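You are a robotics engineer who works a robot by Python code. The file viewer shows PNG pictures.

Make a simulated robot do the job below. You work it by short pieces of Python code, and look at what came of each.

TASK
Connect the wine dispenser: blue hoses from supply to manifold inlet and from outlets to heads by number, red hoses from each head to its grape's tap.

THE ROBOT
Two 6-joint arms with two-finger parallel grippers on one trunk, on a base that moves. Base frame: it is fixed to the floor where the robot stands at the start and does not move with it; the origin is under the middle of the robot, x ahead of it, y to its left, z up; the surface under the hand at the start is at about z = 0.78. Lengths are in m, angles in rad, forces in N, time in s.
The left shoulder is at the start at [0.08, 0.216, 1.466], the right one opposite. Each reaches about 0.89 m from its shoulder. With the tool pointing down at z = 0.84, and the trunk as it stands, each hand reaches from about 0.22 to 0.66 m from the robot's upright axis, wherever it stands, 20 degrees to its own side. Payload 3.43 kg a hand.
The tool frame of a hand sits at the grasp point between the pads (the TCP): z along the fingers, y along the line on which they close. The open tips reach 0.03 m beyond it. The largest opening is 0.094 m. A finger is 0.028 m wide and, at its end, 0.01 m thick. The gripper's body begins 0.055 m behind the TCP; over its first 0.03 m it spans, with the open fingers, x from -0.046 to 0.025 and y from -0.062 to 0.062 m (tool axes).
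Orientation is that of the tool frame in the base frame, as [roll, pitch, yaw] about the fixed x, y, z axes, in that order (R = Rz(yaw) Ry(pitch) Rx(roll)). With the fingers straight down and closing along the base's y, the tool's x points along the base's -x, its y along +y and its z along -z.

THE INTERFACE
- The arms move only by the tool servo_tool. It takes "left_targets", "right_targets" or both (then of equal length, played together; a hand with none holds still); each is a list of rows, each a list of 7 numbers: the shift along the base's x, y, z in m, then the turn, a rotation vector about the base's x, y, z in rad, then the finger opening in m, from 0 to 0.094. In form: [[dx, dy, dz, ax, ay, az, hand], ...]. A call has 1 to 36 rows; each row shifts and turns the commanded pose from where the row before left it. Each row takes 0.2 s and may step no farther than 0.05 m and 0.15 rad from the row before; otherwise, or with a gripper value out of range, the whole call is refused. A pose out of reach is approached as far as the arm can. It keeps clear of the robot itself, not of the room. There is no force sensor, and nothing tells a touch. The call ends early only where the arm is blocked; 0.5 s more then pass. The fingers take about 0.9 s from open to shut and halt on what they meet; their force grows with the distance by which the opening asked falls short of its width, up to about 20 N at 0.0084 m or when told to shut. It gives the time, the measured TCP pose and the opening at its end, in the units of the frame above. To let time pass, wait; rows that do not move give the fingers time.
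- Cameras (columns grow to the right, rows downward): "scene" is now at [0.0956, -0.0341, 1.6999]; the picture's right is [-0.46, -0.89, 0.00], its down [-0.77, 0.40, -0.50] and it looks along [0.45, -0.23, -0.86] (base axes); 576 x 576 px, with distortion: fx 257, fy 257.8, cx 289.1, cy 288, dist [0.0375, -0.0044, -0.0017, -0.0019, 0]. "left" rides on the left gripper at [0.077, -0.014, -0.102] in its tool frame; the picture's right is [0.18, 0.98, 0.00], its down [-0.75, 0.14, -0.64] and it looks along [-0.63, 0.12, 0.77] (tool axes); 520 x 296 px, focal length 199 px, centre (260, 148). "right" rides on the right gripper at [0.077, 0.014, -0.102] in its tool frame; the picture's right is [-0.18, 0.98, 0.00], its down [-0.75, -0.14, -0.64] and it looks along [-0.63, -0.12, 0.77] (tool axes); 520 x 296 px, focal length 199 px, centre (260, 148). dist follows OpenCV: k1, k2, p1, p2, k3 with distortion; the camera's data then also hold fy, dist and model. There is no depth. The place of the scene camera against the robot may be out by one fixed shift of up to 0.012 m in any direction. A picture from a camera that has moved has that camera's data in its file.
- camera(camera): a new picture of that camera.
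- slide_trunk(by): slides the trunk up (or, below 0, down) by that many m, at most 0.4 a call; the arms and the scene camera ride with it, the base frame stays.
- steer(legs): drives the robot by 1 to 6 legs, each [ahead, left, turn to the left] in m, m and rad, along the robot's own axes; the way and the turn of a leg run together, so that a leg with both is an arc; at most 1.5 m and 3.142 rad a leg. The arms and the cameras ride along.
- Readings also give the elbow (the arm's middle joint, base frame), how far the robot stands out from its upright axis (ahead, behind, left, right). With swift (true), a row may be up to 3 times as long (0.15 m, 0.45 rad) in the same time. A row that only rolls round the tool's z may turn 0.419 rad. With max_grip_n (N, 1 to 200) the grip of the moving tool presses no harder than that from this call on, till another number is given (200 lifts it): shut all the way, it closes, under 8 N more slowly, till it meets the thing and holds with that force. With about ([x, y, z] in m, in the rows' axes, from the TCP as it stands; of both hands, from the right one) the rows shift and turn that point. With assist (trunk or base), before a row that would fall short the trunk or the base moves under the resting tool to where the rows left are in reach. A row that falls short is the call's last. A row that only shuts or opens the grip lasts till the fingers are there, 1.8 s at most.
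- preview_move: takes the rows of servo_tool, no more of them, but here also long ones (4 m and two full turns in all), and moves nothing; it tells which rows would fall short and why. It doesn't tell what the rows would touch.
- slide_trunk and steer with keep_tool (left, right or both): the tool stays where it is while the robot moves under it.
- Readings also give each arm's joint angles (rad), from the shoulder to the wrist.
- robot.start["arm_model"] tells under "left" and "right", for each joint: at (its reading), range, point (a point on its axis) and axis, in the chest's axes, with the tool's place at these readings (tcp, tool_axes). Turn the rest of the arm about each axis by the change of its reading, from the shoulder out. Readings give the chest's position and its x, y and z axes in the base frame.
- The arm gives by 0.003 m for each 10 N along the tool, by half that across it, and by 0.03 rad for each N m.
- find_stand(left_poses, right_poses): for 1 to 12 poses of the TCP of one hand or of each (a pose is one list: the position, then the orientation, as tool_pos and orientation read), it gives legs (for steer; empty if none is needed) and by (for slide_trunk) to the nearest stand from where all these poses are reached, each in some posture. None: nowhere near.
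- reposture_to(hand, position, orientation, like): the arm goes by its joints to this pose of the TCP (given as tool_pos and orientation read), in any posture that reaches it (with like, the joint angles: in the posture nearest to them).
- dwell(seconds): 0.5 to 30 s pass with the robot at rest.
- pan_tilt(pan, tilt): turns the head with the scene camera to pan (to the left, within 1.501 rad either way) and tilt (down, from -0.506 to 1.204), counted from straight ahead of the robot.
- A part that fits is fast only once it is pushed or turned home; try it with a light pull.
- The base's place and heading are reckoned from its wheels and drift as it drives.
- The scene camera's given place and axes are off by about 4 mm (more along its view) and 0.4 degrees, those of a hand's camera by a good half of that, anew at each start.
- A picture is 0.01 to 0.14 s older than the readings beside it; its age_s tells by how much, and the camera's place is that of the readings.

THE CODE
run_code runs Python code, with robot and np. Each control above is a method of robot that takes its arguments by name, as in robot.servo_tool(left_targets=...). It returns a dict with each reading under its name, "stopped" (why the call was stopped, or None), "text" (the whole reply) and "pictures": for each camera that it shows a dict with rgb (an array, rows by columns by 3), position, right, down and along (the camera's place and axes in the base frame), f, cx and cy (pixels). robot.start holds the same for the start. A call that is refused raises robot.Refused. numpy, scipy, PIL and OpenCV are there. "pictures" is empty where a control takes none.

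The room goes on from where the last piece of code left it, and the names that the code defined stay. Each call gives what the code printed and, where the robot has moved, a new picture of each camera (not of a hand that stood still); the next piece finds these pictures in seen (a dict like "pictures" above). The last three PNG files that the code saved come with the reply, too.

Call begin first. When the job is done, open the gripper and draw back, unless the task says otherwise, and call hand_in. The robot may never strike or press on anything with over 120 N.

Request:
begin()

```text
The code runs in /workdir/runs/start0.
clock: 0.0
left_tool_pos: [0.5277, -0.0696, 1.0002]
left_orientation: [-3.141, 0.001, -3.14]
left_gripper_width: 0.0939
left_joint angles: [-0.569, 0.52, 0.0, 1.278, 0.0, -1.798, 0.571]
left_elbow: [0.259, 0.1018, 1.1682]
right_tool_pos: [0.3063, -0.4517, 1.0]
right_orientation: [-3.137, -0.002, -3.14]
right_gripper_width: 0.0941
right_joint angles: [0.806, -0.037, 0.0, 2.051, -0.002, -2.011, -0.808]
right_elbow: [0.0941, -0.2315, 1.1015]
trunk travel left (down, up): [-0.797, 0.043]
robot x, y, heading: [0.0016, 0.0018, -0.002]
stands out: [0.579, 0.333, 0.312, 0.514]
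chest position: [0.0008, 0.001, 1.4651]
chest axes: [[1.0, 0.0, -0.0002], [0.0, 1.0, 0.0001], [0.0002, -0.0001, 1.0]]
head pan, tilt: [-0.478, 1.042]
at 0 s; pictures: scene, right, left
```

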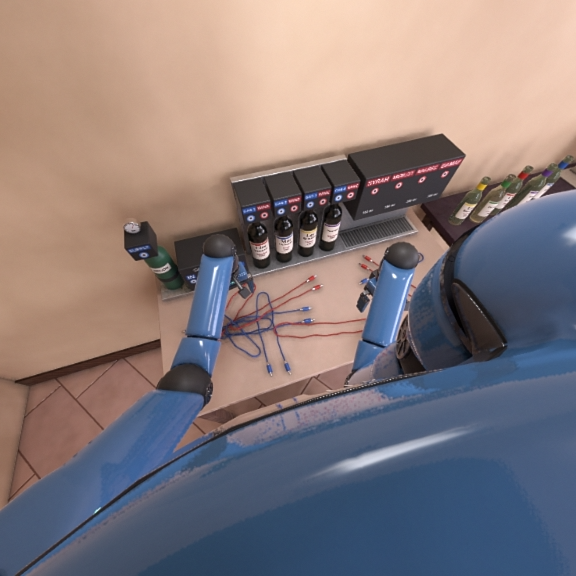

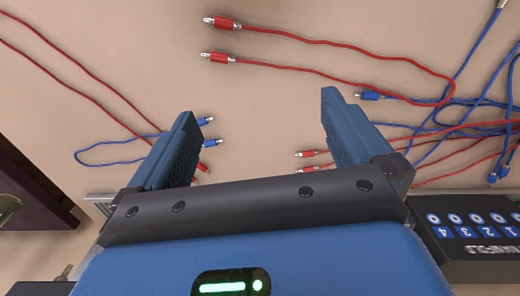

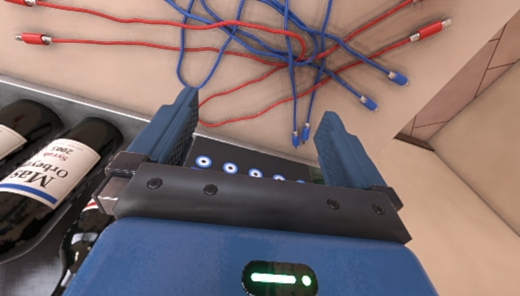

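```python
import numpy as np, cv2, json
from PIL import Image
print(robot.start.keys())
print(robot.start['text'])
print(robot.start['arm_model'])
for k,p in robot.start['pictures'].items():
    print(k,{a:b for a,b in p.items() if a!='rgb'})
def save(p,name,crop=None,s=2):
    im=p['rgb'] if isinstance(p,dict) else p
    if crop: im=im[crop[1]:crop[3],crop[0]:crop[2]]
    im=cv2.resize(np.ascontiguousarray(im),None,fx=s,fy=s,interpolation=cv2.INTER_CUBIC)
    Image.fromarray(im).save(name)
save(robot.start['pictures']['scene'],'a.png',(100,110,500,420),3)
```

```text
dict_keys(['stopped', 'text', 'clock', 'left_tool_pos', 'left_orientation', 'left_gripper_width', 'left_joint angles', 'left_elbow', 'right_tool_pos', 'right_orientation', 'right_gripper_width', 'right_joint angles', 'right_elbow', 'trunk travel left (down, up)', 'robot x, y, heading', 'stands out', 'chest position', 'chest axes', 'head pan, tilt', 'pictures', 'arm_model'])
clock: 0.0
left_tool_pos: [0.5277, -0.0696, 1.0002]
left_orientation: [-3.141, 0.001, -3.14]
left_gripper_width: 0.0939
left_joint angles: [-0.569, 0.52, 0.0, 1.278, 0.0, -1.798, 0.571]
left_elbow: [0.259, 0.1018, 1.1682]
right_tool_pos: [0.3063, -0.4517, 1.0]
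right_orientation: [-3.137, -0.002, -3.14]
right_gripper_width: 0.0941
right_joint angles: [0.806, -0.037, 0.0, 2.051, -0.002, -2.011, -0.808]
right_elbow: [0.0941, -0.2315, 1.1015]
trunk travel left (down, up): [-0.797, 0.043]
robot x, y, heading: [0.0016, 0.0018, -0.002]
stands out: [0.579, 0.333, 0.312, 0.514]
chest position: [0.0008, 0.001, 1.4651]
chest axes: [[1.0, 0.0, -0.0002], [0.0, 1.0, 0.0001], [0.0002, -0.0001, 1.0]]
head pan, tilt: [-0.478, 1.042]
{'left': {'at': [-0.56915, 0.52063, 0.0, 1.27793, 0.0, -1.79839, 0.57037], 'range': [[-1.8675, 1.8675], [-1.15192, 2.16421], [0.0, 0.0], [0.03491, 2.56563], [-2.86234, 2.86234], [-2.00713, 2.00713], [-3.00197, 3.00197]], 'point': [[0.0797, 0.2158, 0.1021], [0.0797, 0.2158, 0.0002], [0.1253, 0.1866, -0.0941], [0.2587, 0.1013, -0.2958], [0.3491, 0.0435, -0.3089], [0.5263, -0.0699, -0.2601], [0.5263, -0.0699, -0.3301]], 'axis': [[-0.0002, 0.0001, 1.0], [-0.5388, -0.8424, 0.0], [0.0, 0.0, 0.0], [-0.5388, -0.8424, 0.0], [-0.8206, 0.5249, -0.226], [-0.5389, -0.8424, 0.0001], [-0.0002, 0.0002, 1.0]], 'slides': [False, False, False, False, False, False, False], 'tcp': [0.5264, -0.0699, -0.4651], 'tool_axes': [[-1.0, -0.0013, -0.0002], [-0.0013, 1.0, -0.0002], [0.0002, -0.0002, -1.0]]}, 'right': {'at': [0.80704, -0.03648, 0.0, 2.05006, -0.00227, -2.00992, -0.80896], 'range': [[-1.8675, 1.8675], [-1.15192, 2.16421], [0.0, 0.0], [0.03491, 2.56563], [-2.86234, 2.86234], [-2.00713, 2.00713], [-3.00197, 3.00197]], 'point': [[0.0797, -0.2155, 0.1021], [0.0797, -0.2155, 0.0002], [0.077, -0.2126, -0.1084], [0.0962, -0.2327, -0.3633], [0.1707, -0.3104, -0.3532], [0.3056, -0.4514, -0.2606], [0.3057, -0.4516, -0.3306]], 'axis': [[0.0002, -0.0001, -1.0], [-0.7222, -0.6916, -0.0001], [0.0, 0.0, 0.0], [-0.7222, -0.6916, -0.0001], [0.6249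, -0.6526, 0.4286], [-0.7229, -0.691, 0.0019], [0.0012, -0.004, -1.0]], 'slides': [False, False, False, False, False, False, False], 'tcp': [0.3059, -0.4522, -0.4656], 'tool_axes': [[-1.0, -0.0009, -0.0012], [-0.0009, 1.0, -0.004], [0.0012, -0.004, -1.0]]}}
scene {'position': array([ 0.0956, -0.0341,  1.6999]), 'right': array([-0.4606, -0.8876,  0.    ]), 'down': array([-0.7668,  0.3979, -0.5036]), 'along': array([ 0.447 , -0.2319, -0.8639]), 'f': 257.0, 'cx': 289.1, 'cy': 288.0, 'fy': 257.8, 'dist': array([ 0.0375, -0.0044, -0.0017, -0.0019,  0.    ]), 'model': 'radial', 'age_s': 0.037}
right {'position': array([ 0.2287, -0.4384,  1.1012]), 'right': array([ 0.1834,  0.9831, -0.004 ]), 'down': array([ 0.7533, -0.1379,  0.643 ]), 'along': array([ 0.6315, -0.1209, -0.7658]), 'f': 199.3, 'cx': 260.0, 'cy': 148.0, 'age_s': 0.051}
left {'position': array([ 0.4508, -0.0848,  1.1015]), 'right': array([-0.1851,  0.9828,  0.001 ]), 'down': array([0.7537, 0.1413, 0.6418]), 'along': array([ 0.6306,  0.1196, -0.7669]), 'f': 199.3, 'cx': 260.0, 'cy': 148.0, 'age_s': 0.026}
at 0 s; pictures: a.png
```

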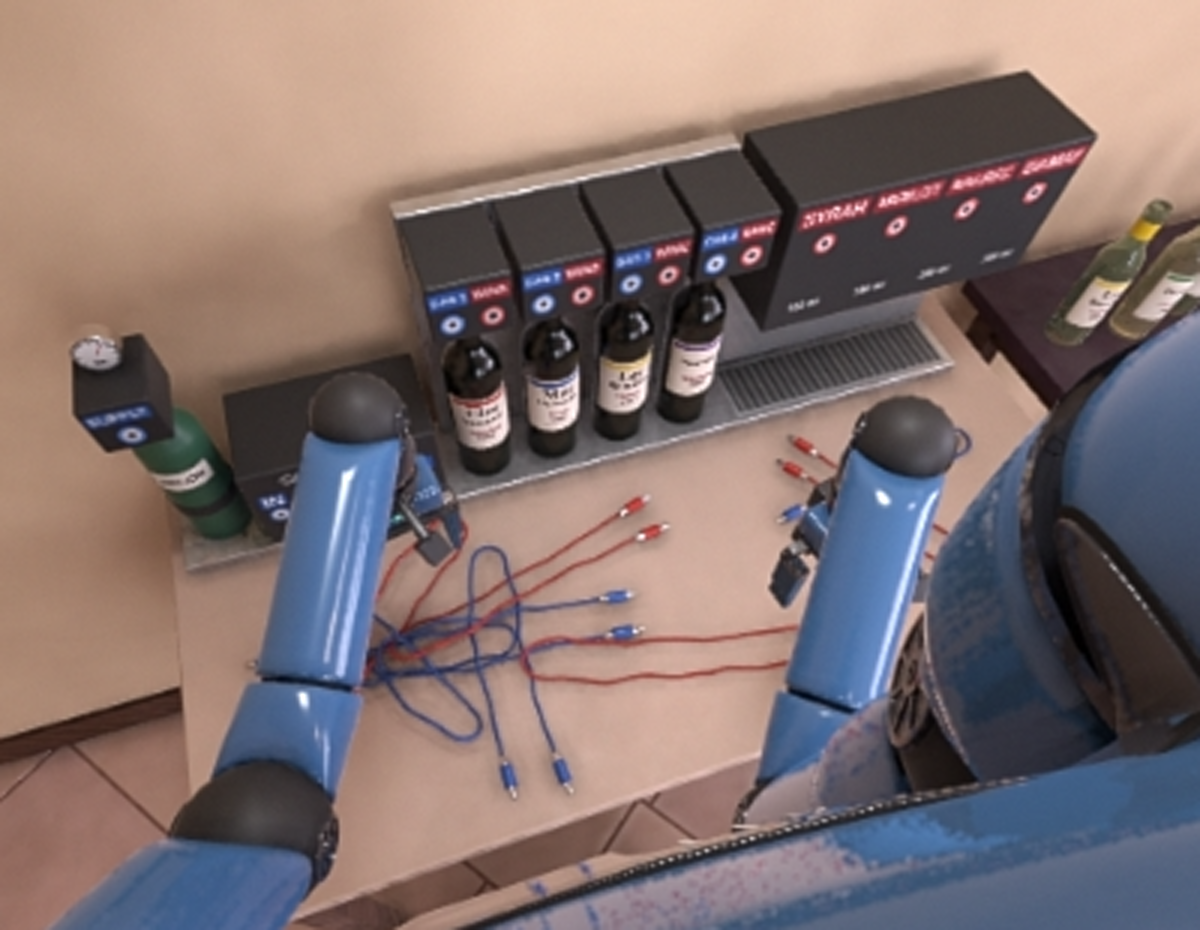

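```python
from scipy.spatial.transform import Rotation as Rot
np.set_printoptions(precision=4,suppress=True,linewidth=160)
def camK(p):
    return np.array([[p['f'],0,p['cx']],[0,p.get('fy',p['f']),p['cy']],[0,0,1.]])
def camR(p):
    M=np.array([p['right'],p['down'],p['along']],float)
    U,S,Vt=np.linalg.svd(M); return U@Vt
def ray(p,u,v):
    if 'dist' in p and p['dist'] is not None:
        xy=cv2.undistortPoints(np.array([[[u,v]]],float),camK(p),np.array(p['dist'],float))[0,0]
    else:
        xy=np.array([(u-p['cx'])/p['f'],(v-p['cy'])/p['f']])
    d=camR(p).T@np.array([xy[0],xy[1],1.]); return np.array(p['position'],float),d/np.linalg.norm(d)
def hit(p,u,v,val,ax=2):
    o,d=ray(p,u,v); return o+d*(val-o[ax])/d[ax]
def proj(p,X):
    X=np.atleast_2d(np.array(X,float)); c=(X-p['position'])@camR(p).T
    x=c[:,0]/c[:,2]; y=c[:,1]/c[:,2]
    if 'dist' in p and p['dist'] is not None:
        k1,k2,p1,p2,k3=p['dist']; r2=x*x+y*y; q=1+k1*r2+k2*r2**2+k3*r2**3
        x,y=x*q+2*p1*x*y+p2*(r2+2*x*x), y*q+p1*(r2+2*y*y)+2*p2*x*y
    r=np.stack([p['f']*x+p['cx'],p.get('fy',p['f'])*y+p['cy']],1)
    return r[0] if len(r)==1 else r
def tri(obs):
    A=np.zeros((3,3));b=np.zeros(3)
    for p,u,v in obs:
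        o,d=ray(p,u,v); M=np.eye(3)-np.outer(d,d); A+=M; b+=M@o
    X=np.linalg.solve(A,b)
    return X,[np.round(proj(p,X)-[u,v],2) for p,u,v in obs]
S0=robot.start['pictures']['scene']
for n,(u,v) in dict(tl=(185,570),fl=(300,920),fr=(760,755),br=(940,290),base_l=(186,570),base_r=(950,367),plug=(510,780)).items():
    print(n,hit(S0,100+u/3,110+v/3,0.78))
```

```text
tl [0.7562 0.1957 0.78  ]
fl [0.2825 0.1873 0.78  ]
fr [ 0.1993 -0.3444  0.78  ]
br [ 0.7011 -1.05    0.78  ]
base_l [0.7556 0.1946 0.78  ]
base_r [ 0.5625 -0.9509  0.78  ]
plug [ 0.3093 -0.0701  0.78  ]
at 0 s; pictures: none, as the robot has not moved
```

```python
ST={}
def upd(r):
    for k,v in r.items():
        if k not in('pictures',): ST[k]=v
    return r
upd(robot.start)
def pose(h):
    return np.array(ST[h+'_tool_pos'],float), Rot.from_euler('xyz',ST[h+'_orientation']).as_matrix()
GR={'left':0.094,'right':0.094}
def rows_between(p0,R0,p1,R1,g,step=0.04,rstep=0.13,nmin=1):
    dp=np.array(p1)-p0; rv=Rot.from_matrix(R1@R0.T).as_rotvec()
    n=int(max(nmin,np.ceil(np.linalg.norm(dp)/step),np.ceil(np.linalg.norm(rv)/rstep)))
    return [list(map(float,list(dp/n)+list(rv/n)+[g]))]*n
def brief(r,h=None):
    for hh in ([h] if h else ['left','right']):
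        print(hh,np.array(r[hh+'_tool_pos']),np.array(r[hh+'_orientation']),'w',r[hh+'_gripper_width'],'q',r[hh+'_joint angles'])
    print('t',r['clock'],'stopped',r['stopped'])
def play(h,rows,**kw):
    r=None
    for i in range(0,len(rows),36):
        r=upd(robot.servo_tool(**{h+'_targets':rows[i:i+36]},**kw))
        if r['stopped']:
            print('STOPPED',r['stopped']); break
    return r
def move(h,p=None,R=None,g=None,step=0.04,rstep=0.13,**kw):
    p0,R0=pose(h)
    if p is None:p=p0
    if R is None:R=R0
    if g is not None: GR[h]=g
    return play(h,rows_between(p0,R0,p,R,GR[h],step,rstep),**kw)
def cam(n):
    r=robot.camera(camera=n); upd(r); return r['pictures'][n]
RD=np.array([[-1,0,0],[0,1,0],[0,0,-1.]])
def Rz(a): return Rot.from_euler('z',a).as_matrix()
def Ry(a): return Rot.from_euler('y',a).as_matrix()
def Rx(a): return Rot.from_euler('x',a).as_matrix()
r=move('left',[0.40,0.38,1.05],RD); brief(r); print(r['text']); print(r['pictures'].keys())
r=move('right',[0.12,-0.62,1.05],Rz(-0.6)@RD); brief(r)
```

```text
left [0.481  0.0899 1.0189] [-3.139  0.001 -3.14 ] w 0.0939 q [-0.302, 0.229, 0.0, 1.785, 0.002, -2.014, 0.304]
right [ 0.3065 -0.4519  0.9997] [-3.137 -0.002 -3.14 ] w 0.0941 q [0.806, -0.037, 0.0, 2.049, -0.002, -2.009, -0.808]
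t 1.5 stopped None
clock: 1.5
left_tool_pos: [0.481, 0.0899, 1.0189]
left_orientation: [-3.139, 0.001, -3.14]
left_gripper_width: 0.0939
left_joint angles: [-0.302, 0.229, 0.0, 1.785, 0.002, -2.014, 0.304]
left_elbow: [0.1946, 0.1804, 1.121]
left hand out of reach, approached as far as the arm can: row 5 (row 5: joint 5 at its end (1 is at the shoulder); short by 0.03 m and 0.0 rad)
right_tool_pos: [0.3065, -0.4519, 0.9997]
right_orientation: [-3.137, -0.002, -3.14]
right_gripper_width: 0.0941
right_joint angles: [0.806, -0.037, 0.0, 2.049, -0.002, -2.009, -0.808]
right_elbow: [0.0968, -0.2337, 1.1008]
left joints allow a turn about the tool's z of: [3.316, -2.618]
trunk travel left (down, up): [-0.797, 0.043]
robot x, y, heading: [0.0016, 0.0018, -0.002]
stands out: [0.531, 0.333, 0.304, 0.515]
chest position: [0.0008, 0.001, 1.4651]
chest axes: [[1.0, 0.0, -0.0002], [0.0, 1.0, 0.0002], [0.0002, -0.0002, 1.0]]
head pan, tilt: [-0.478, 1.042]
dict_keys([])
left [0.4807 0.0898 1.019 ] [-3.141  0.001 -3.14 ] w 0.0939 q [-0.304, 0.229, 0.0, 1.785, 0.0, -2.014, 0.305]
right [ 0.2975 -0.4607  1.0007] [-3.136  0.011  3.116] w 0.0941 q [0.848, -0.04, 0.0, 2.058, 0.003, -2.007, -0.82]
t 2.0 stopped None
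at 2 s; pictures: scene, right, left
```

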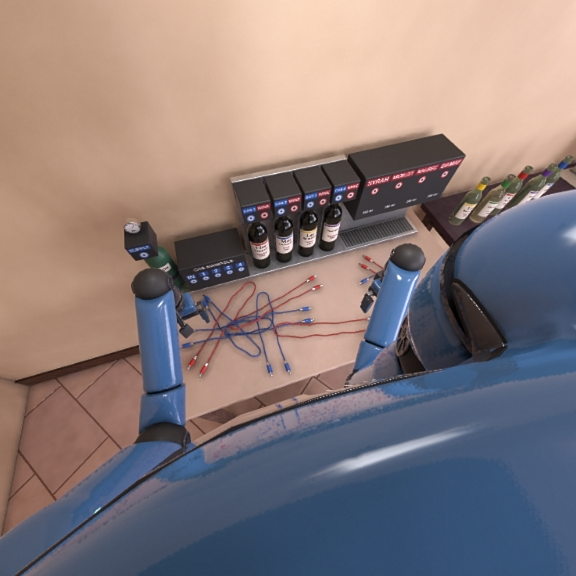

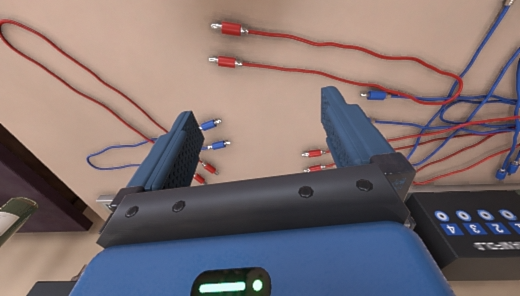

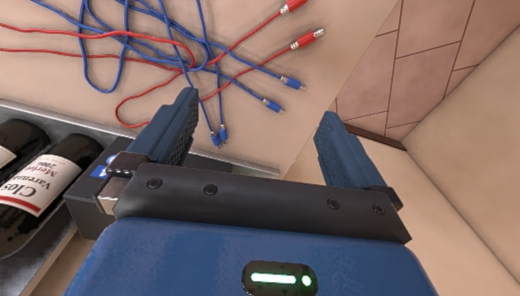

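```python
from scipy.optimize import least_squares
AM=robot.start['arm_model']
JI=[0,1,3,4,5,6]
def _rod(a,t):
    a=np.array(a,float); a/=np.linalg.norm(a); K=np.array([[0,-a[2],a[1]],[a[2],0,-a[0]],[-a[1],a[0],0]])
    return np.eye(3)+np.sin(t)*K+(1-np.cos(t))*K@K
def chest():
    return np.array(ST['chest position'],float), np.array(ST['chest axes'],float).T
def fk(h,q,ch=None,pts=False):
    m=AM[h]; R=np.eye(3); t=np.zeros(3); P=[]
    for j in JI:
        pj=np.array(m['point'][j]); P.append(R@pj+t)
        Rj=_rod(m['axis'][j],q[j]-m['at'][j]); tj=pj-Rj@pj
        t=R@tj+t; R=R@Rj
    c,C=ch if ch is not None else chest()
    p=C@(R@np.array(m['tcp'])+t)+c; Rt=C@R@np.array(m['tool_axes']).T
    if pts: return p,Rt,np.array([C@x+c for x in P])
    return p,Rt
def ik(h,p,R,q0=None,ch=None,margin=0.02):
    m=AM[h]; q0=np.array(ST[h+'_joint angles'] if q0 is None else q0,float)
    lo=np.array([m['range'][j][0] for j in JI])+margin; hi=np.array([m['range'][j][1] for j in JI])-margin
    def f(x):
        q=np.zeros(7); q[JI]=x; pp,RR=fk(h,q,ch)
        return np.r_[pp-p,0.3*Rot.from_matrix(RR@R.T).as_rotvec()]
    s=least_squares(f,np.clip(q0[JI],lo+1e-4,hi-1e-4),bounds=(lo,hi),xtol=1e-6,ftol=1e-8,max_nfev=60)
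    q=np.zeros(7); q[JI]=s.x
    return q,np.linalg.norm(s.fun)
for h in ['left','right']:
    p,R=fk(h,ST[h+'_joint angles']); print(p,pose(h)[0],Rot.from_matrix(R@pose(h)[1].T).as_rotvec())
def TR(yaw,tilt,flip=False):
    # fingers lean forward (towards heading yaw) by tilt from straight down
    R=Rz(yaw)@Ry(-tilt)@RD
    return R@Rz(np.pi) if flip else R
print(TR(0,0.5))
print(ik('left',[0.40,0.38,1.05],TR(0,0.4)))
print(ik('right',[0.2,-0.70,1.05],TR(-0.6,0.4)))
```

```text
[0.4811 0.0895 1.0197] [0.4807 0.0898 1.019 ] [ 0.0004  0.0007 -0.0004]
[ 0.2961 -0.4607  1.002 ] [ 0.2975 -0.4607  1.0007] [-0.0006  0.0012 -0.0011]
[[-0.8776  0.      0.4794]
 [ 0.      1.      0.    ]
 [-0.4794  0.     -0.8776]]
(array([ 0.5988, -0.0942,  0.    ,  2.2229,  0.2263, -1.7874, -0.512 ]), np.float64(3.786779388537287e-09))
(array([ 1.4466,  0.2975,  0.    ,  1.7335,  0.3005, -1.7498, -0.7506]), np.float64(2.2865672686060615e-08))
at 2 s; pictures: none, as the robot has not moved
```

```python
r=move('left',R=TR(0,0.4)); r=move('left',[0.40,0.42,1.08]); 
r=move('right',R=TR(-0.3,0.4)); r=move('right',[0.12,-0.72,1.10],TR(-0.8,0.5)); brief(r)
r=upd(robot.pan_tilt(pan=-0.4,tilt=1.1))
S1=cam('scene'); save(S1,'a.png',(110,110,510,420),3)
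```

```text
left [0.4011 0.4182 1.0777] [3.14  0.406 3.141] w 0.0939 q [0.698, 0.003, 0.0, 2.217, 0.269, -1.892, -0.571]
right [ 0.1215 -0.721   1.101 ] [3.14  0.507 2.343] w 0.0941 q [1.637, 0.325, 0.0, 1.838, 0.379, -1.792, -0.684]
t 9.1 stopped None
at 10 s; pictures: scene, right, left, a.png
```

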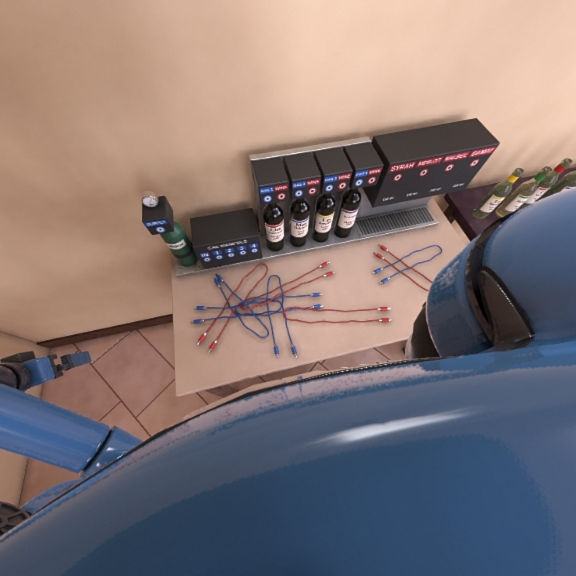

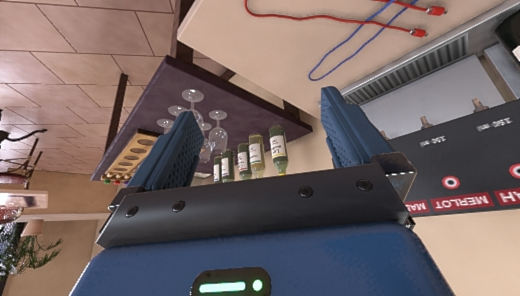

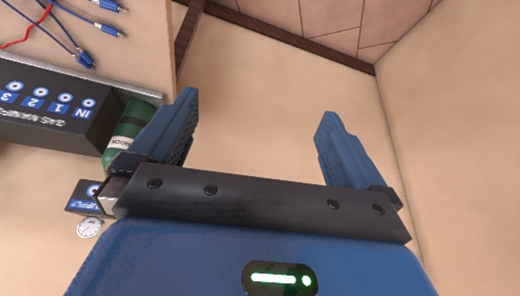

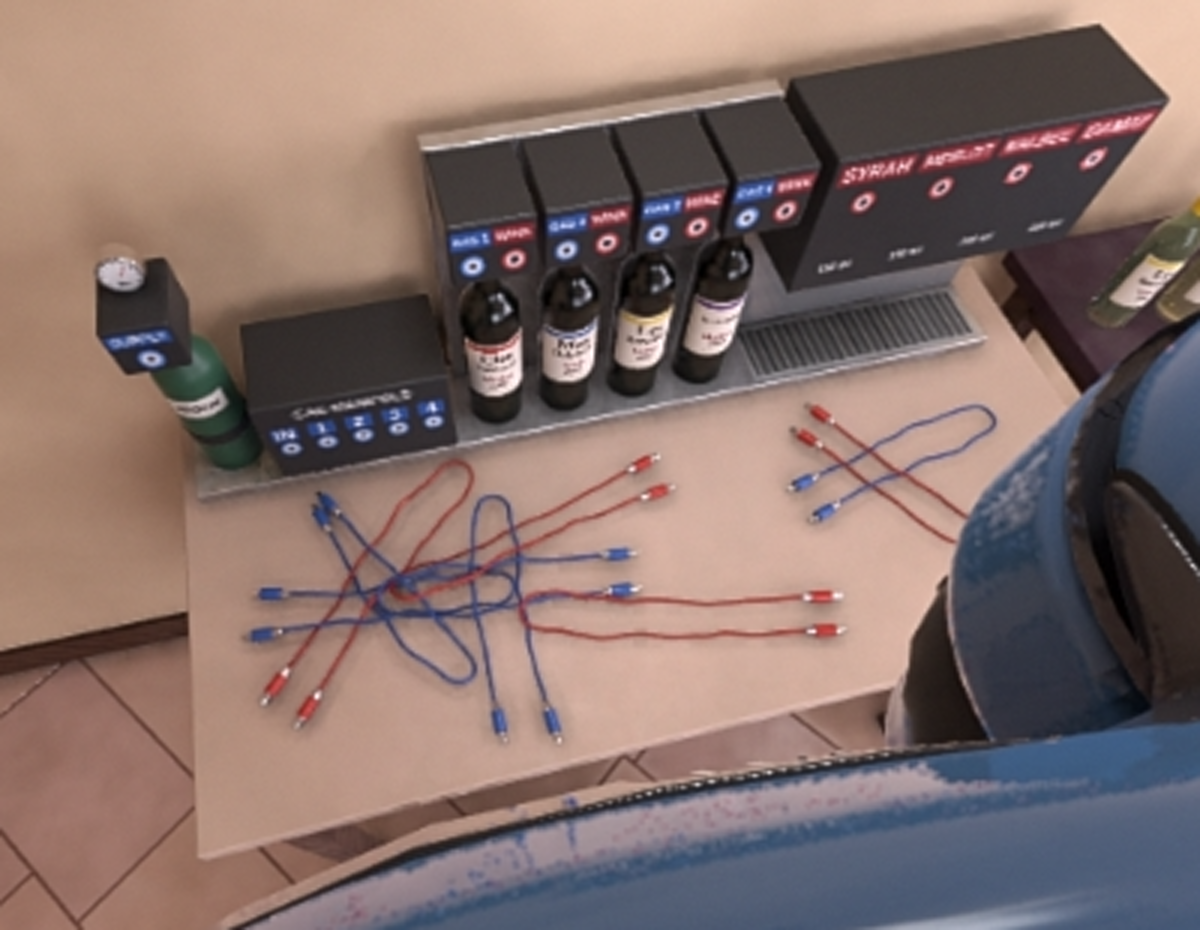

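```python
L1=seen['left']; R1=seen['right']
def s1(u,v): return (S1,110+(u+.5)/3-.5,110+(v+.5)/3-.5)
print('IN',tri([s1(291,448),(L1,89,103)]))
print('1',tri([s1(327,441),(L1,65,98)]))
print('3',tri([s1(398,427),(L1,15,86)]))
print('merlot',tri([s1(940,187),(R1,451,183)]))
print('syrah',tri([s1(862,202),(R1,516,171)]))
for n,(u,v) in dict(A1=(326,502),A2=(320,518),B1=(270,594),B2=(260,635),C1=(500,722),C2=(552,722),D1=(620,553),D2=(622,590),E1=(800,483),E2=(822,513),r1a=(275,690),r1b=(308,710),r2a=(642,463),r2b=(657,491),r3a=(820,596),r3b=(825,630),r4a=(820,413),r4b=(805,437),tfl=(202,858),tfr=(880,692),bl=(197,499),br=(986,342)).items():
    print(n,hit(*s1(u,v),0.788))
```

```text
IN (array([0.7236, 0.0504, 0.8621]), [array([0.06, 0.06]), array([0.08, 0.13])])
1 (array([0.7152, 0.0052, 0.8638]), [array([0.03, 0.03]), array([0.05, 0.07])])
3 (array([ 0.702 , -0.0856,  0.8618]), [array([0.08, 0.1 ]), array([0.17, 0.22])])
merlot (array([ 0.5973, -0.7258,  1.103 ]), [array([ 1.51, -1.24]), array([ 1.47, -2.25])])
syrah (array([ 0.6162, -0.6398,  1.0991]), [array([ 1.47, -1.47]), array([ 2.09, -2.93])])
A1 [0.6778 0.0365 0.788 ]
A2 [0.6573 0.0506 0.788 ]
B1 [0.5758 0.1379 0.788 ]
B2 [0.527  0.1623 0.788 ]
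C1 [ 0.3118 -0.0703  0.788 ]
C2 [ 0.288  -0.1265  0.788 ]
D1 [ 0.4553 -0.2955  0.788 ]
D2 [ 0.4071 -0.2752  0.788 ]
E1 [ 0.4551 -0.5673  0.788 ]
E2 [ 0.4036 -0.5696  0.788 ]
r1a [0.4522 0.1623 0.788 ]
r1b [0.4135 0.1326 0.788 ]
r2a [ 0.5681 -0.3833  0.788 ]
r2b [ 0.5199 -0.3822  0.788 ]
r3a [ 0.3023 -0.5026  0.788 ]
r3b [ 0.2611 -0.4836  0.788 ]
r4a [ 0.5439 -0.6546  0.788 ]
r4b [ 0.517  -0.6133  0.788 ]
tfl [0.3022 0.2779 0.788 ]
tfr [ 0.1694 -0.5011  0.788 ]
bl [0.7485 0.1934 0.788 ]
br [ 0.5572 -0.9491  0.788 ]
at 10 s; pictures: none, as the robot has not moved
```

```python
LOG=[]
def shot(h,tag=''):
    p=cam(h); p=dict(p); p['hand']=h if h!='scene' else None; p['tag']=tag
    if h!='scene':
        p['tp'],p['tR']=pose(h); p['q']=list(ST[h+'_joint angles']); p['w']=ST[h+'_gripper_width']
    p['base']=list(ST['robot x, y, heading']); p['chest']=chest(); p['id']=len(LOG)
    LOG.append(p); return p
def up(p,name,s=2.5,crop=None):
    # hand pictures turned upright
    im=p['rgb'][::-1,::-1]; save(im,name,crop,s)
YAW=-0.166
print(ik('left',[0.58,0.04,0.98],TR(YAW,0.6)))
r=move('left',[0.50,0.15,1.05],TR(YAW,0.6)); r=move('left',[0.60,0.02,0.95],TR(YAW,0.6)); brief(r,'left')
a=shot('left'); up(a,'a.png')
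r=move('right',[0.26,-0.52,1.0],TR(-1.2,0.3)); r=move('right',[0.27,-0.52,0.87],TR(-1.5,0.2)); brief(r,'right')
b=shot('right'); up(b,'b.png')
```

```text
(array([-0.3841,  0.1724,  0.    ,  1.6192, -0.1311, -1.2057,  0.2278]), np.float64(6.338948018925017e-09))
left [0.5994 0.0209 0.9493] [-3.139  0.603  2.975] w 0.0939 q [-0.407, 0.236, 0.0, 1.438, -0.15, -1.089, 0.267]
t 13.9 stopped None
right [ 0.2719 -0.5204  0.8676] [-3.139  0.197  1.64 ] w 0.0941 q [0.949, -0.084, 0.0, 1.67, -0.108, -1.421, 0.56]
t 17.0 stopped None
at 17 s; pictures: scene, right, left, a.png, b.png
```

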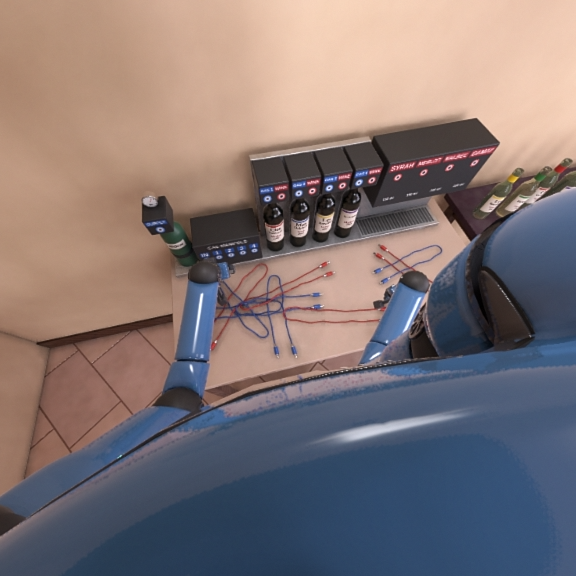

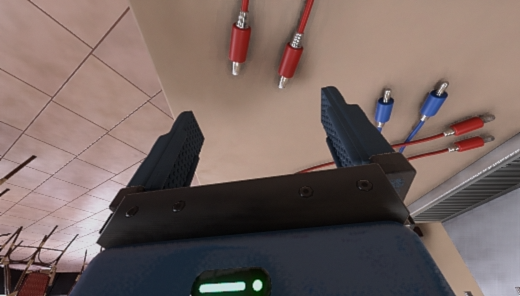

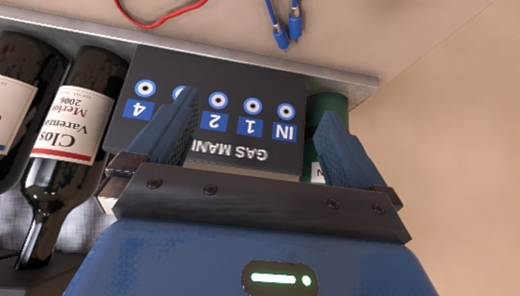

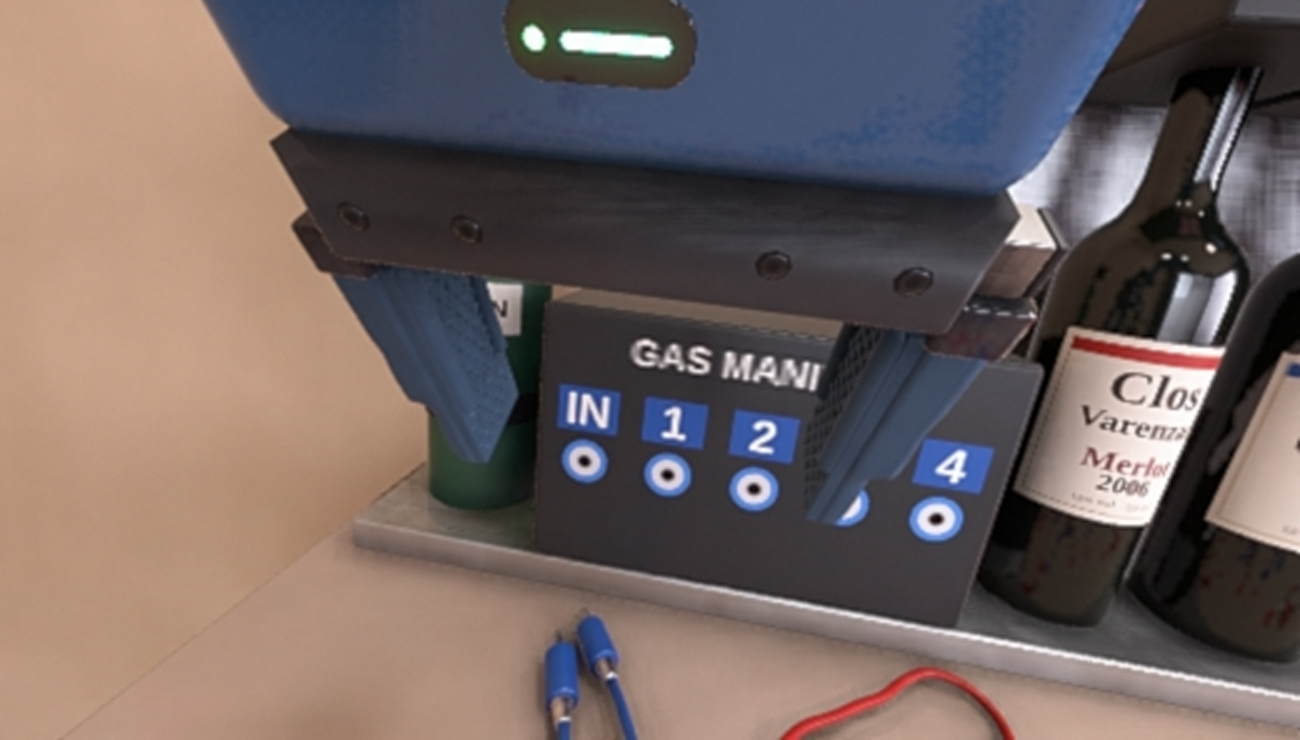

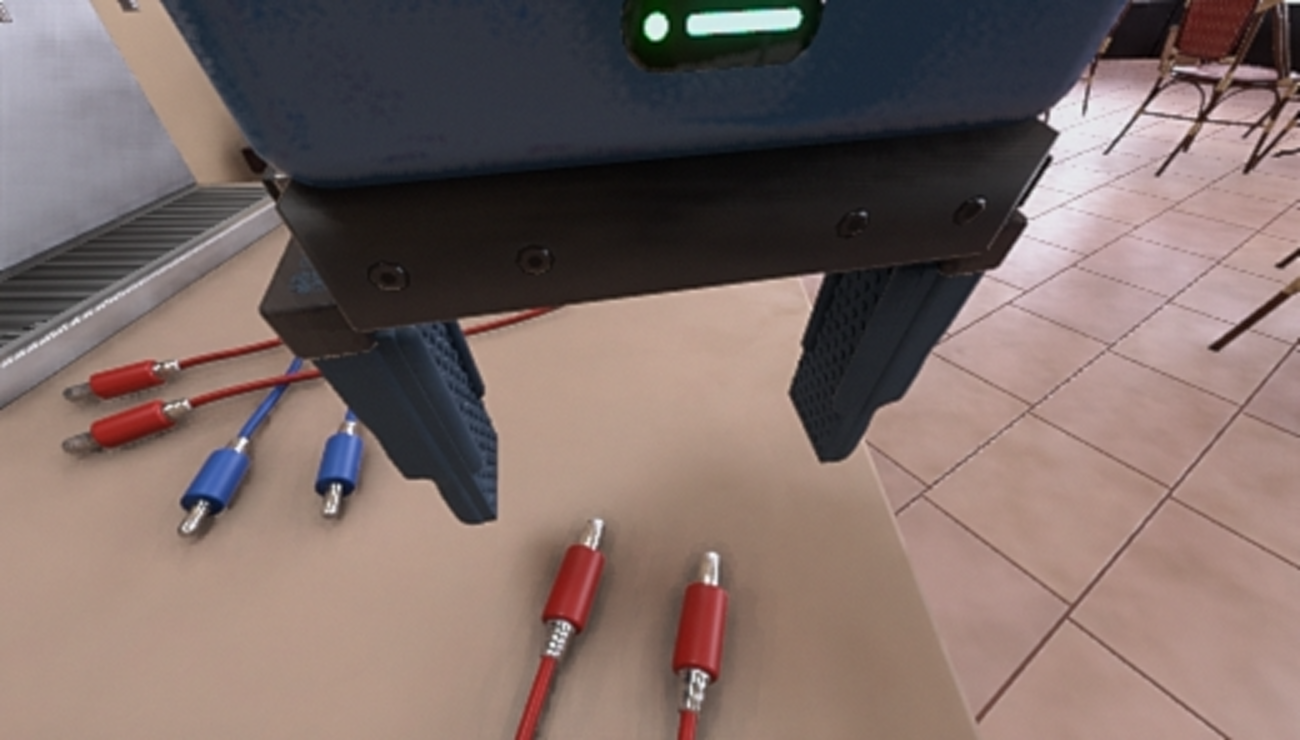

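```python
def tilegrid(ims,name,cols=2,s=1.3):
    ims=[cv2.resize(np.ascontiguousarray(i),None,fx=s,fy=s,interpolation=cv2.INTER_CUBIC) for i in ims]
    H=max(i.shape[0] for i in ims);W=max(i.shape[1] for i in ims)
    rows=(len(ims)+cols-1)//cols; o=np.zeros((rows*H,cols*W,3),np.uint8)
    for k,i in enumerate(ims): o[k//cols*H:k//cols*H+i.shape[0],k%cols*W:k%cols*W+i.shape[1]]=i
    Image.fromarray(o).save(name)
def U(p): return p['rgb'][::-1,::-1]
views=[([0.65,0.0,0.90],TR(YAW,0.7)),([0.64,-0.05,0.93],TR(YAW,0.9)),([0.66,0.04,0.91],TR(YAW-0.6,0.7)),([0.63,-0.09,0.91],TR(YAW+0.55,0.7)),([0.64,-0.04,0.87],TR(YAW,0.45)),([0.64,-0.04,0.93],TR(YAW,0.75)@Rz(0.5))]
ids=[]
for p,R in views:
    q,e=ik('left',p,R)
    if e>1e-4: print('skip',p,e); continue
    r=move('left',p,R); robot.dwell(seconds=0.5); a=shot('left','man'); ids.append(a['id']); print(a['id'],a['tp'],a['q'])
tilegrid([U(LOG[i]) for i in ids],'a.png')
```

```text
2 [0.6462 0.002  0.9003] [-0.415, 0.38, 0.0, 1.035, -0.237, -0.744, 0.374]
3 [ 0.6412 -0.051   0.9313] [-0.539, 0.351, 0.0, 1.091, -0.499, -0.639, 0.646]
4 [0.6599 0.0412 0.9084] [-0.169, 0.426, 0.0, 0.991, 0.499, -0.867, -0.812]
5 [ 0.6315 -0.0896  0.9092] [-0.691, 0.838, 0.0, 0.241, -0.812, -0.887, 1.538]
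6 [ 0.6408 -0.0415  0.872 ] [-0.476, 0.618, 0.0, 0.628, -0.187, -0.817, 0.41]
7 [ 0.6378 -0.0389  0.9291] [-0.506, 0.374, 0.0, 1.121, -0.323, -0.808, -0.017]
at 29 s; pictures: scene, left, a.png
```

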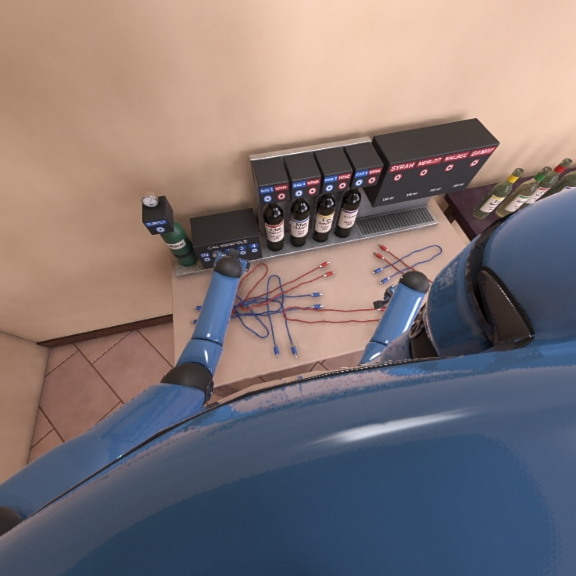

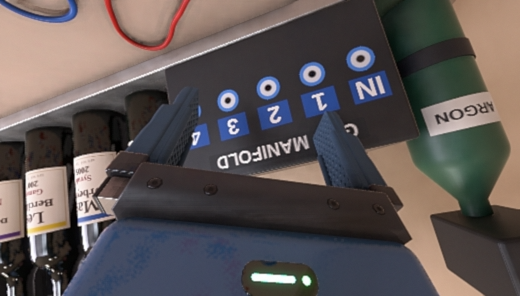

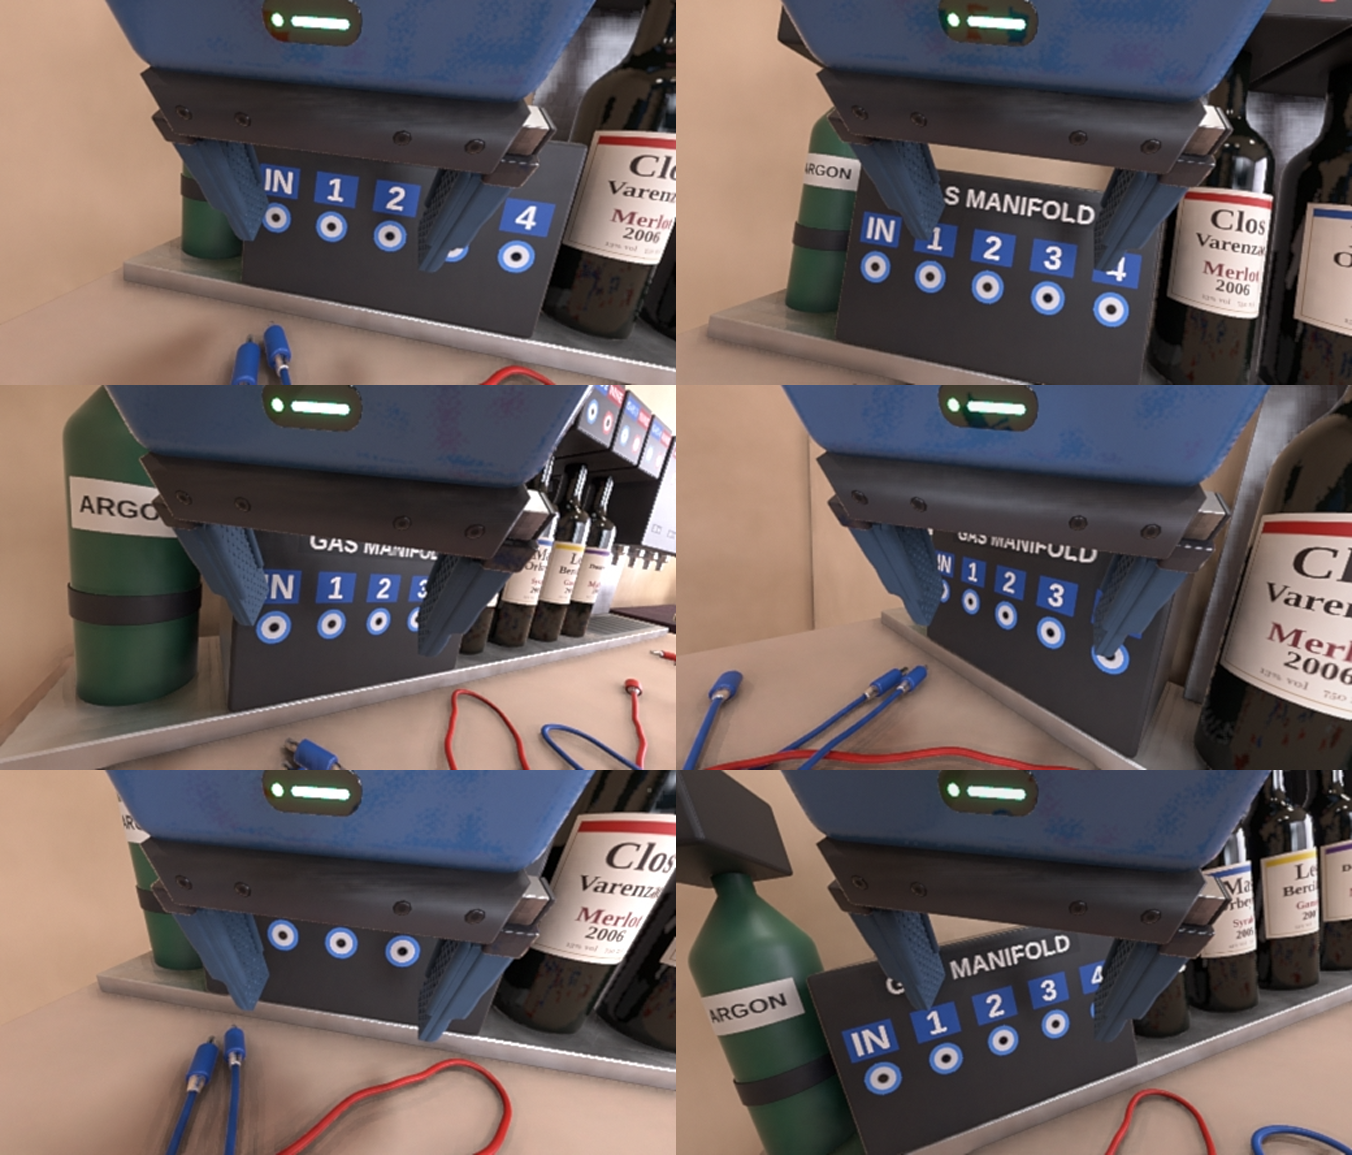

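```python
def axes(yaw): 
    return np.array([np.cos(yaw),np.sin(yaw),0]),np.array([-np.sin(yaw),np.cos(yaw),0]),np.array([0,0,1.])
def rect(p,X,e1,e2,h1=0.025,h2=None,res=0.00025):
    # image with columns along e1 and rows along e2
    h2=h2 or h1
    a=np.arange(-round(h1/res),round(h1/res)+1)*res; b=np.arange(-round(h2/res),round(h2/res)+1)*res
    A,B=np.meshgrid(a,b); P=np.array(X)+A.reshape(-1,1)*e1+B.reshape(-1,1)*e2
    uv=proj(p,P).astype(np.float32)
    return cv2.remap(np.ascontiguousarray(p['rgb']),uv[:,0].reshape(A.shape),uv[:,1].reshape(A.shape),cv2.INTER_CUBIC,borderMode=cv2.BORDER_CONSTANT)
N,L,Z=axes(YAW)
X2=np.array([0.7085,-0.040,0.862])
tilegrid([rect(LOG[i],X2,-L,-Z,0.035) for i in [0,2,3,4,5,6,7]],'a.png',4,1.2)
```

```text
at 29 s; pictures: a.png
```

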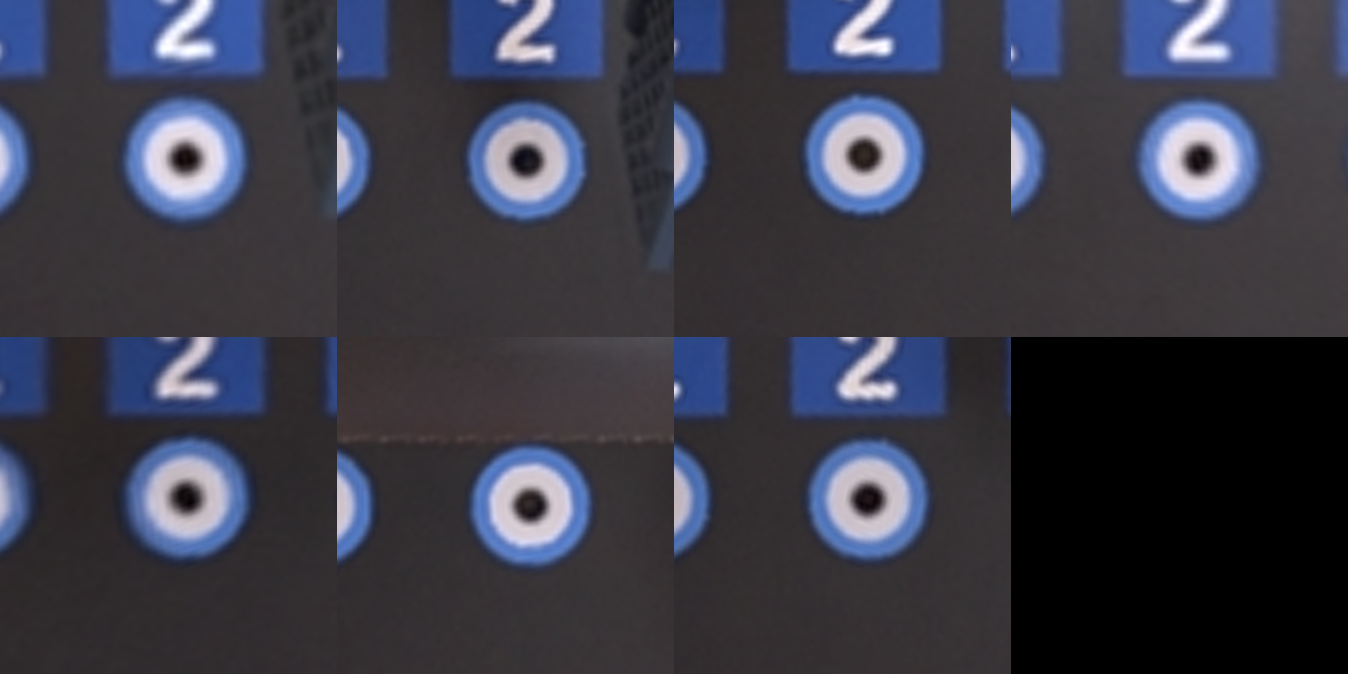

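```python
def sock_tpl(color,res=0.00025,h=0.0135):
    a=np.arange(-round(h/res),round(h/res)+1)*res; A,B=np.meshgrid(a,a); r=np.hypot(A,B)
    t=np.zeros(r.shape+(3,),np.float32)+55
    t[r<0.0125]=(80,130,205) if color=='b' else (215,80,85)
    t[r<0.009]=(215,205,215); t[r<0.0036]=(20,20,20)
    return cv2.GaussianBlur(t,(0,0),2.5)
TPL={'b':sock_tpl('b'),'r':sock_tpl('r')}
def find_sock(p,X,color,yaw=None,search=0.012):
    n,l,z=axes(YAW if yaw is None else yaw); res=0.00025
    c=(np.array(X)-p['position'])@camR(p).T
    if c[2]<0.03: return None
    uv=proj(p,X); H,W=p['rgb'].shape[:2]
    if not(6<uv[0]<W-6 and 6<uv[1]<H-6): return None
    im=rect(p,X,-l,-z,0.0135+search).astype(np.float32)
    m=cv2.matchTemplate(im,TPL[color],cv2.TM_CCOEFF_NORMED)
    j,i=np.unravel_index(m.argmax(),m.shape); sc=float(m[j,i])
    if not(0<i<m.shape[1]-1 and 0<j<m.shape[0]-1): return None
    di=(m[j,i-1]-m[j,i+1])/(2*(m[j,i-1]-2*m[j,i]+m[j,i+1])); dj=(m[j-1,i]-m[j+1,i])/(2*(m[j-1,i]-2*m[j,i]+m[j+1,i]))
    c0=(m.shape[0]-1)/2
    Y=np.array(X)+(i+di-c0)*res*(-l)+(j+dj-c0)*res*(-z)
    return proj(p,Y),sc,Y
r=move('left',[0.58,0.0,0.98],TR(YAW,0.7))
views=[([0.64,0.14,1.10],TR(YAW,0.8)),([0.66,0.17,1.08],TR(YAW-0.5,0.6)),([0.64,0.08,1.10],TR(YAW+0.4,0.8)),([0.58,-0.12,1.15],TR(YAW,0.8)),([0.58,-0.25,1.15],TR(YAW-0.2,0.8)),([0.55,-0.27,0.98],TR(YAW-0.1,0.8))]
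ids=[]
for p,R in views:
    q,e=ik('left',p,R)
    if e>1e-4: print('skip',p,e); continue
    r=move('left',p,R); robot.dwell(seconds=0.5); a=shot('left','sv'); ids.append(a['id']); print(a['id'],a['tp'],a['q'])
tilegrid([U(LOG[i]) for i in ids],'a.png')
```

```text
8 [0.6387 0.1418 1.1016] [-0.117, 0.239, 0.0, 1.843, 0.04, -1.283, -0.047]
9 [0.6642 0.171  1.0785] [0.054, 0.44, 0.0, 1.55, 0.384, -1.518, -0.646]
10 [0.6383 0.078  1.1006] [-0.396, 0.319, 0.0, 1.714, -0.456, -1.363, 0.574]
11 [ 0.5804 -0.1205  1.1528] [-0.721, 0.438, 0.0, 1.714, -0.387, -1.45, 0.459]
12 [ 0.5801 -0.2499  1.1461] [-0.848, 0.63, 0.0, 1.358, -0.354, -1.262, 0.457]
13 [ 0.5505 -0.2702  0.98  ] [-0.935, 0.623, 0.0, 0.848, -0.606, -0.887, 0.909]
at 44 s; pictures: scene, left, a.png
```

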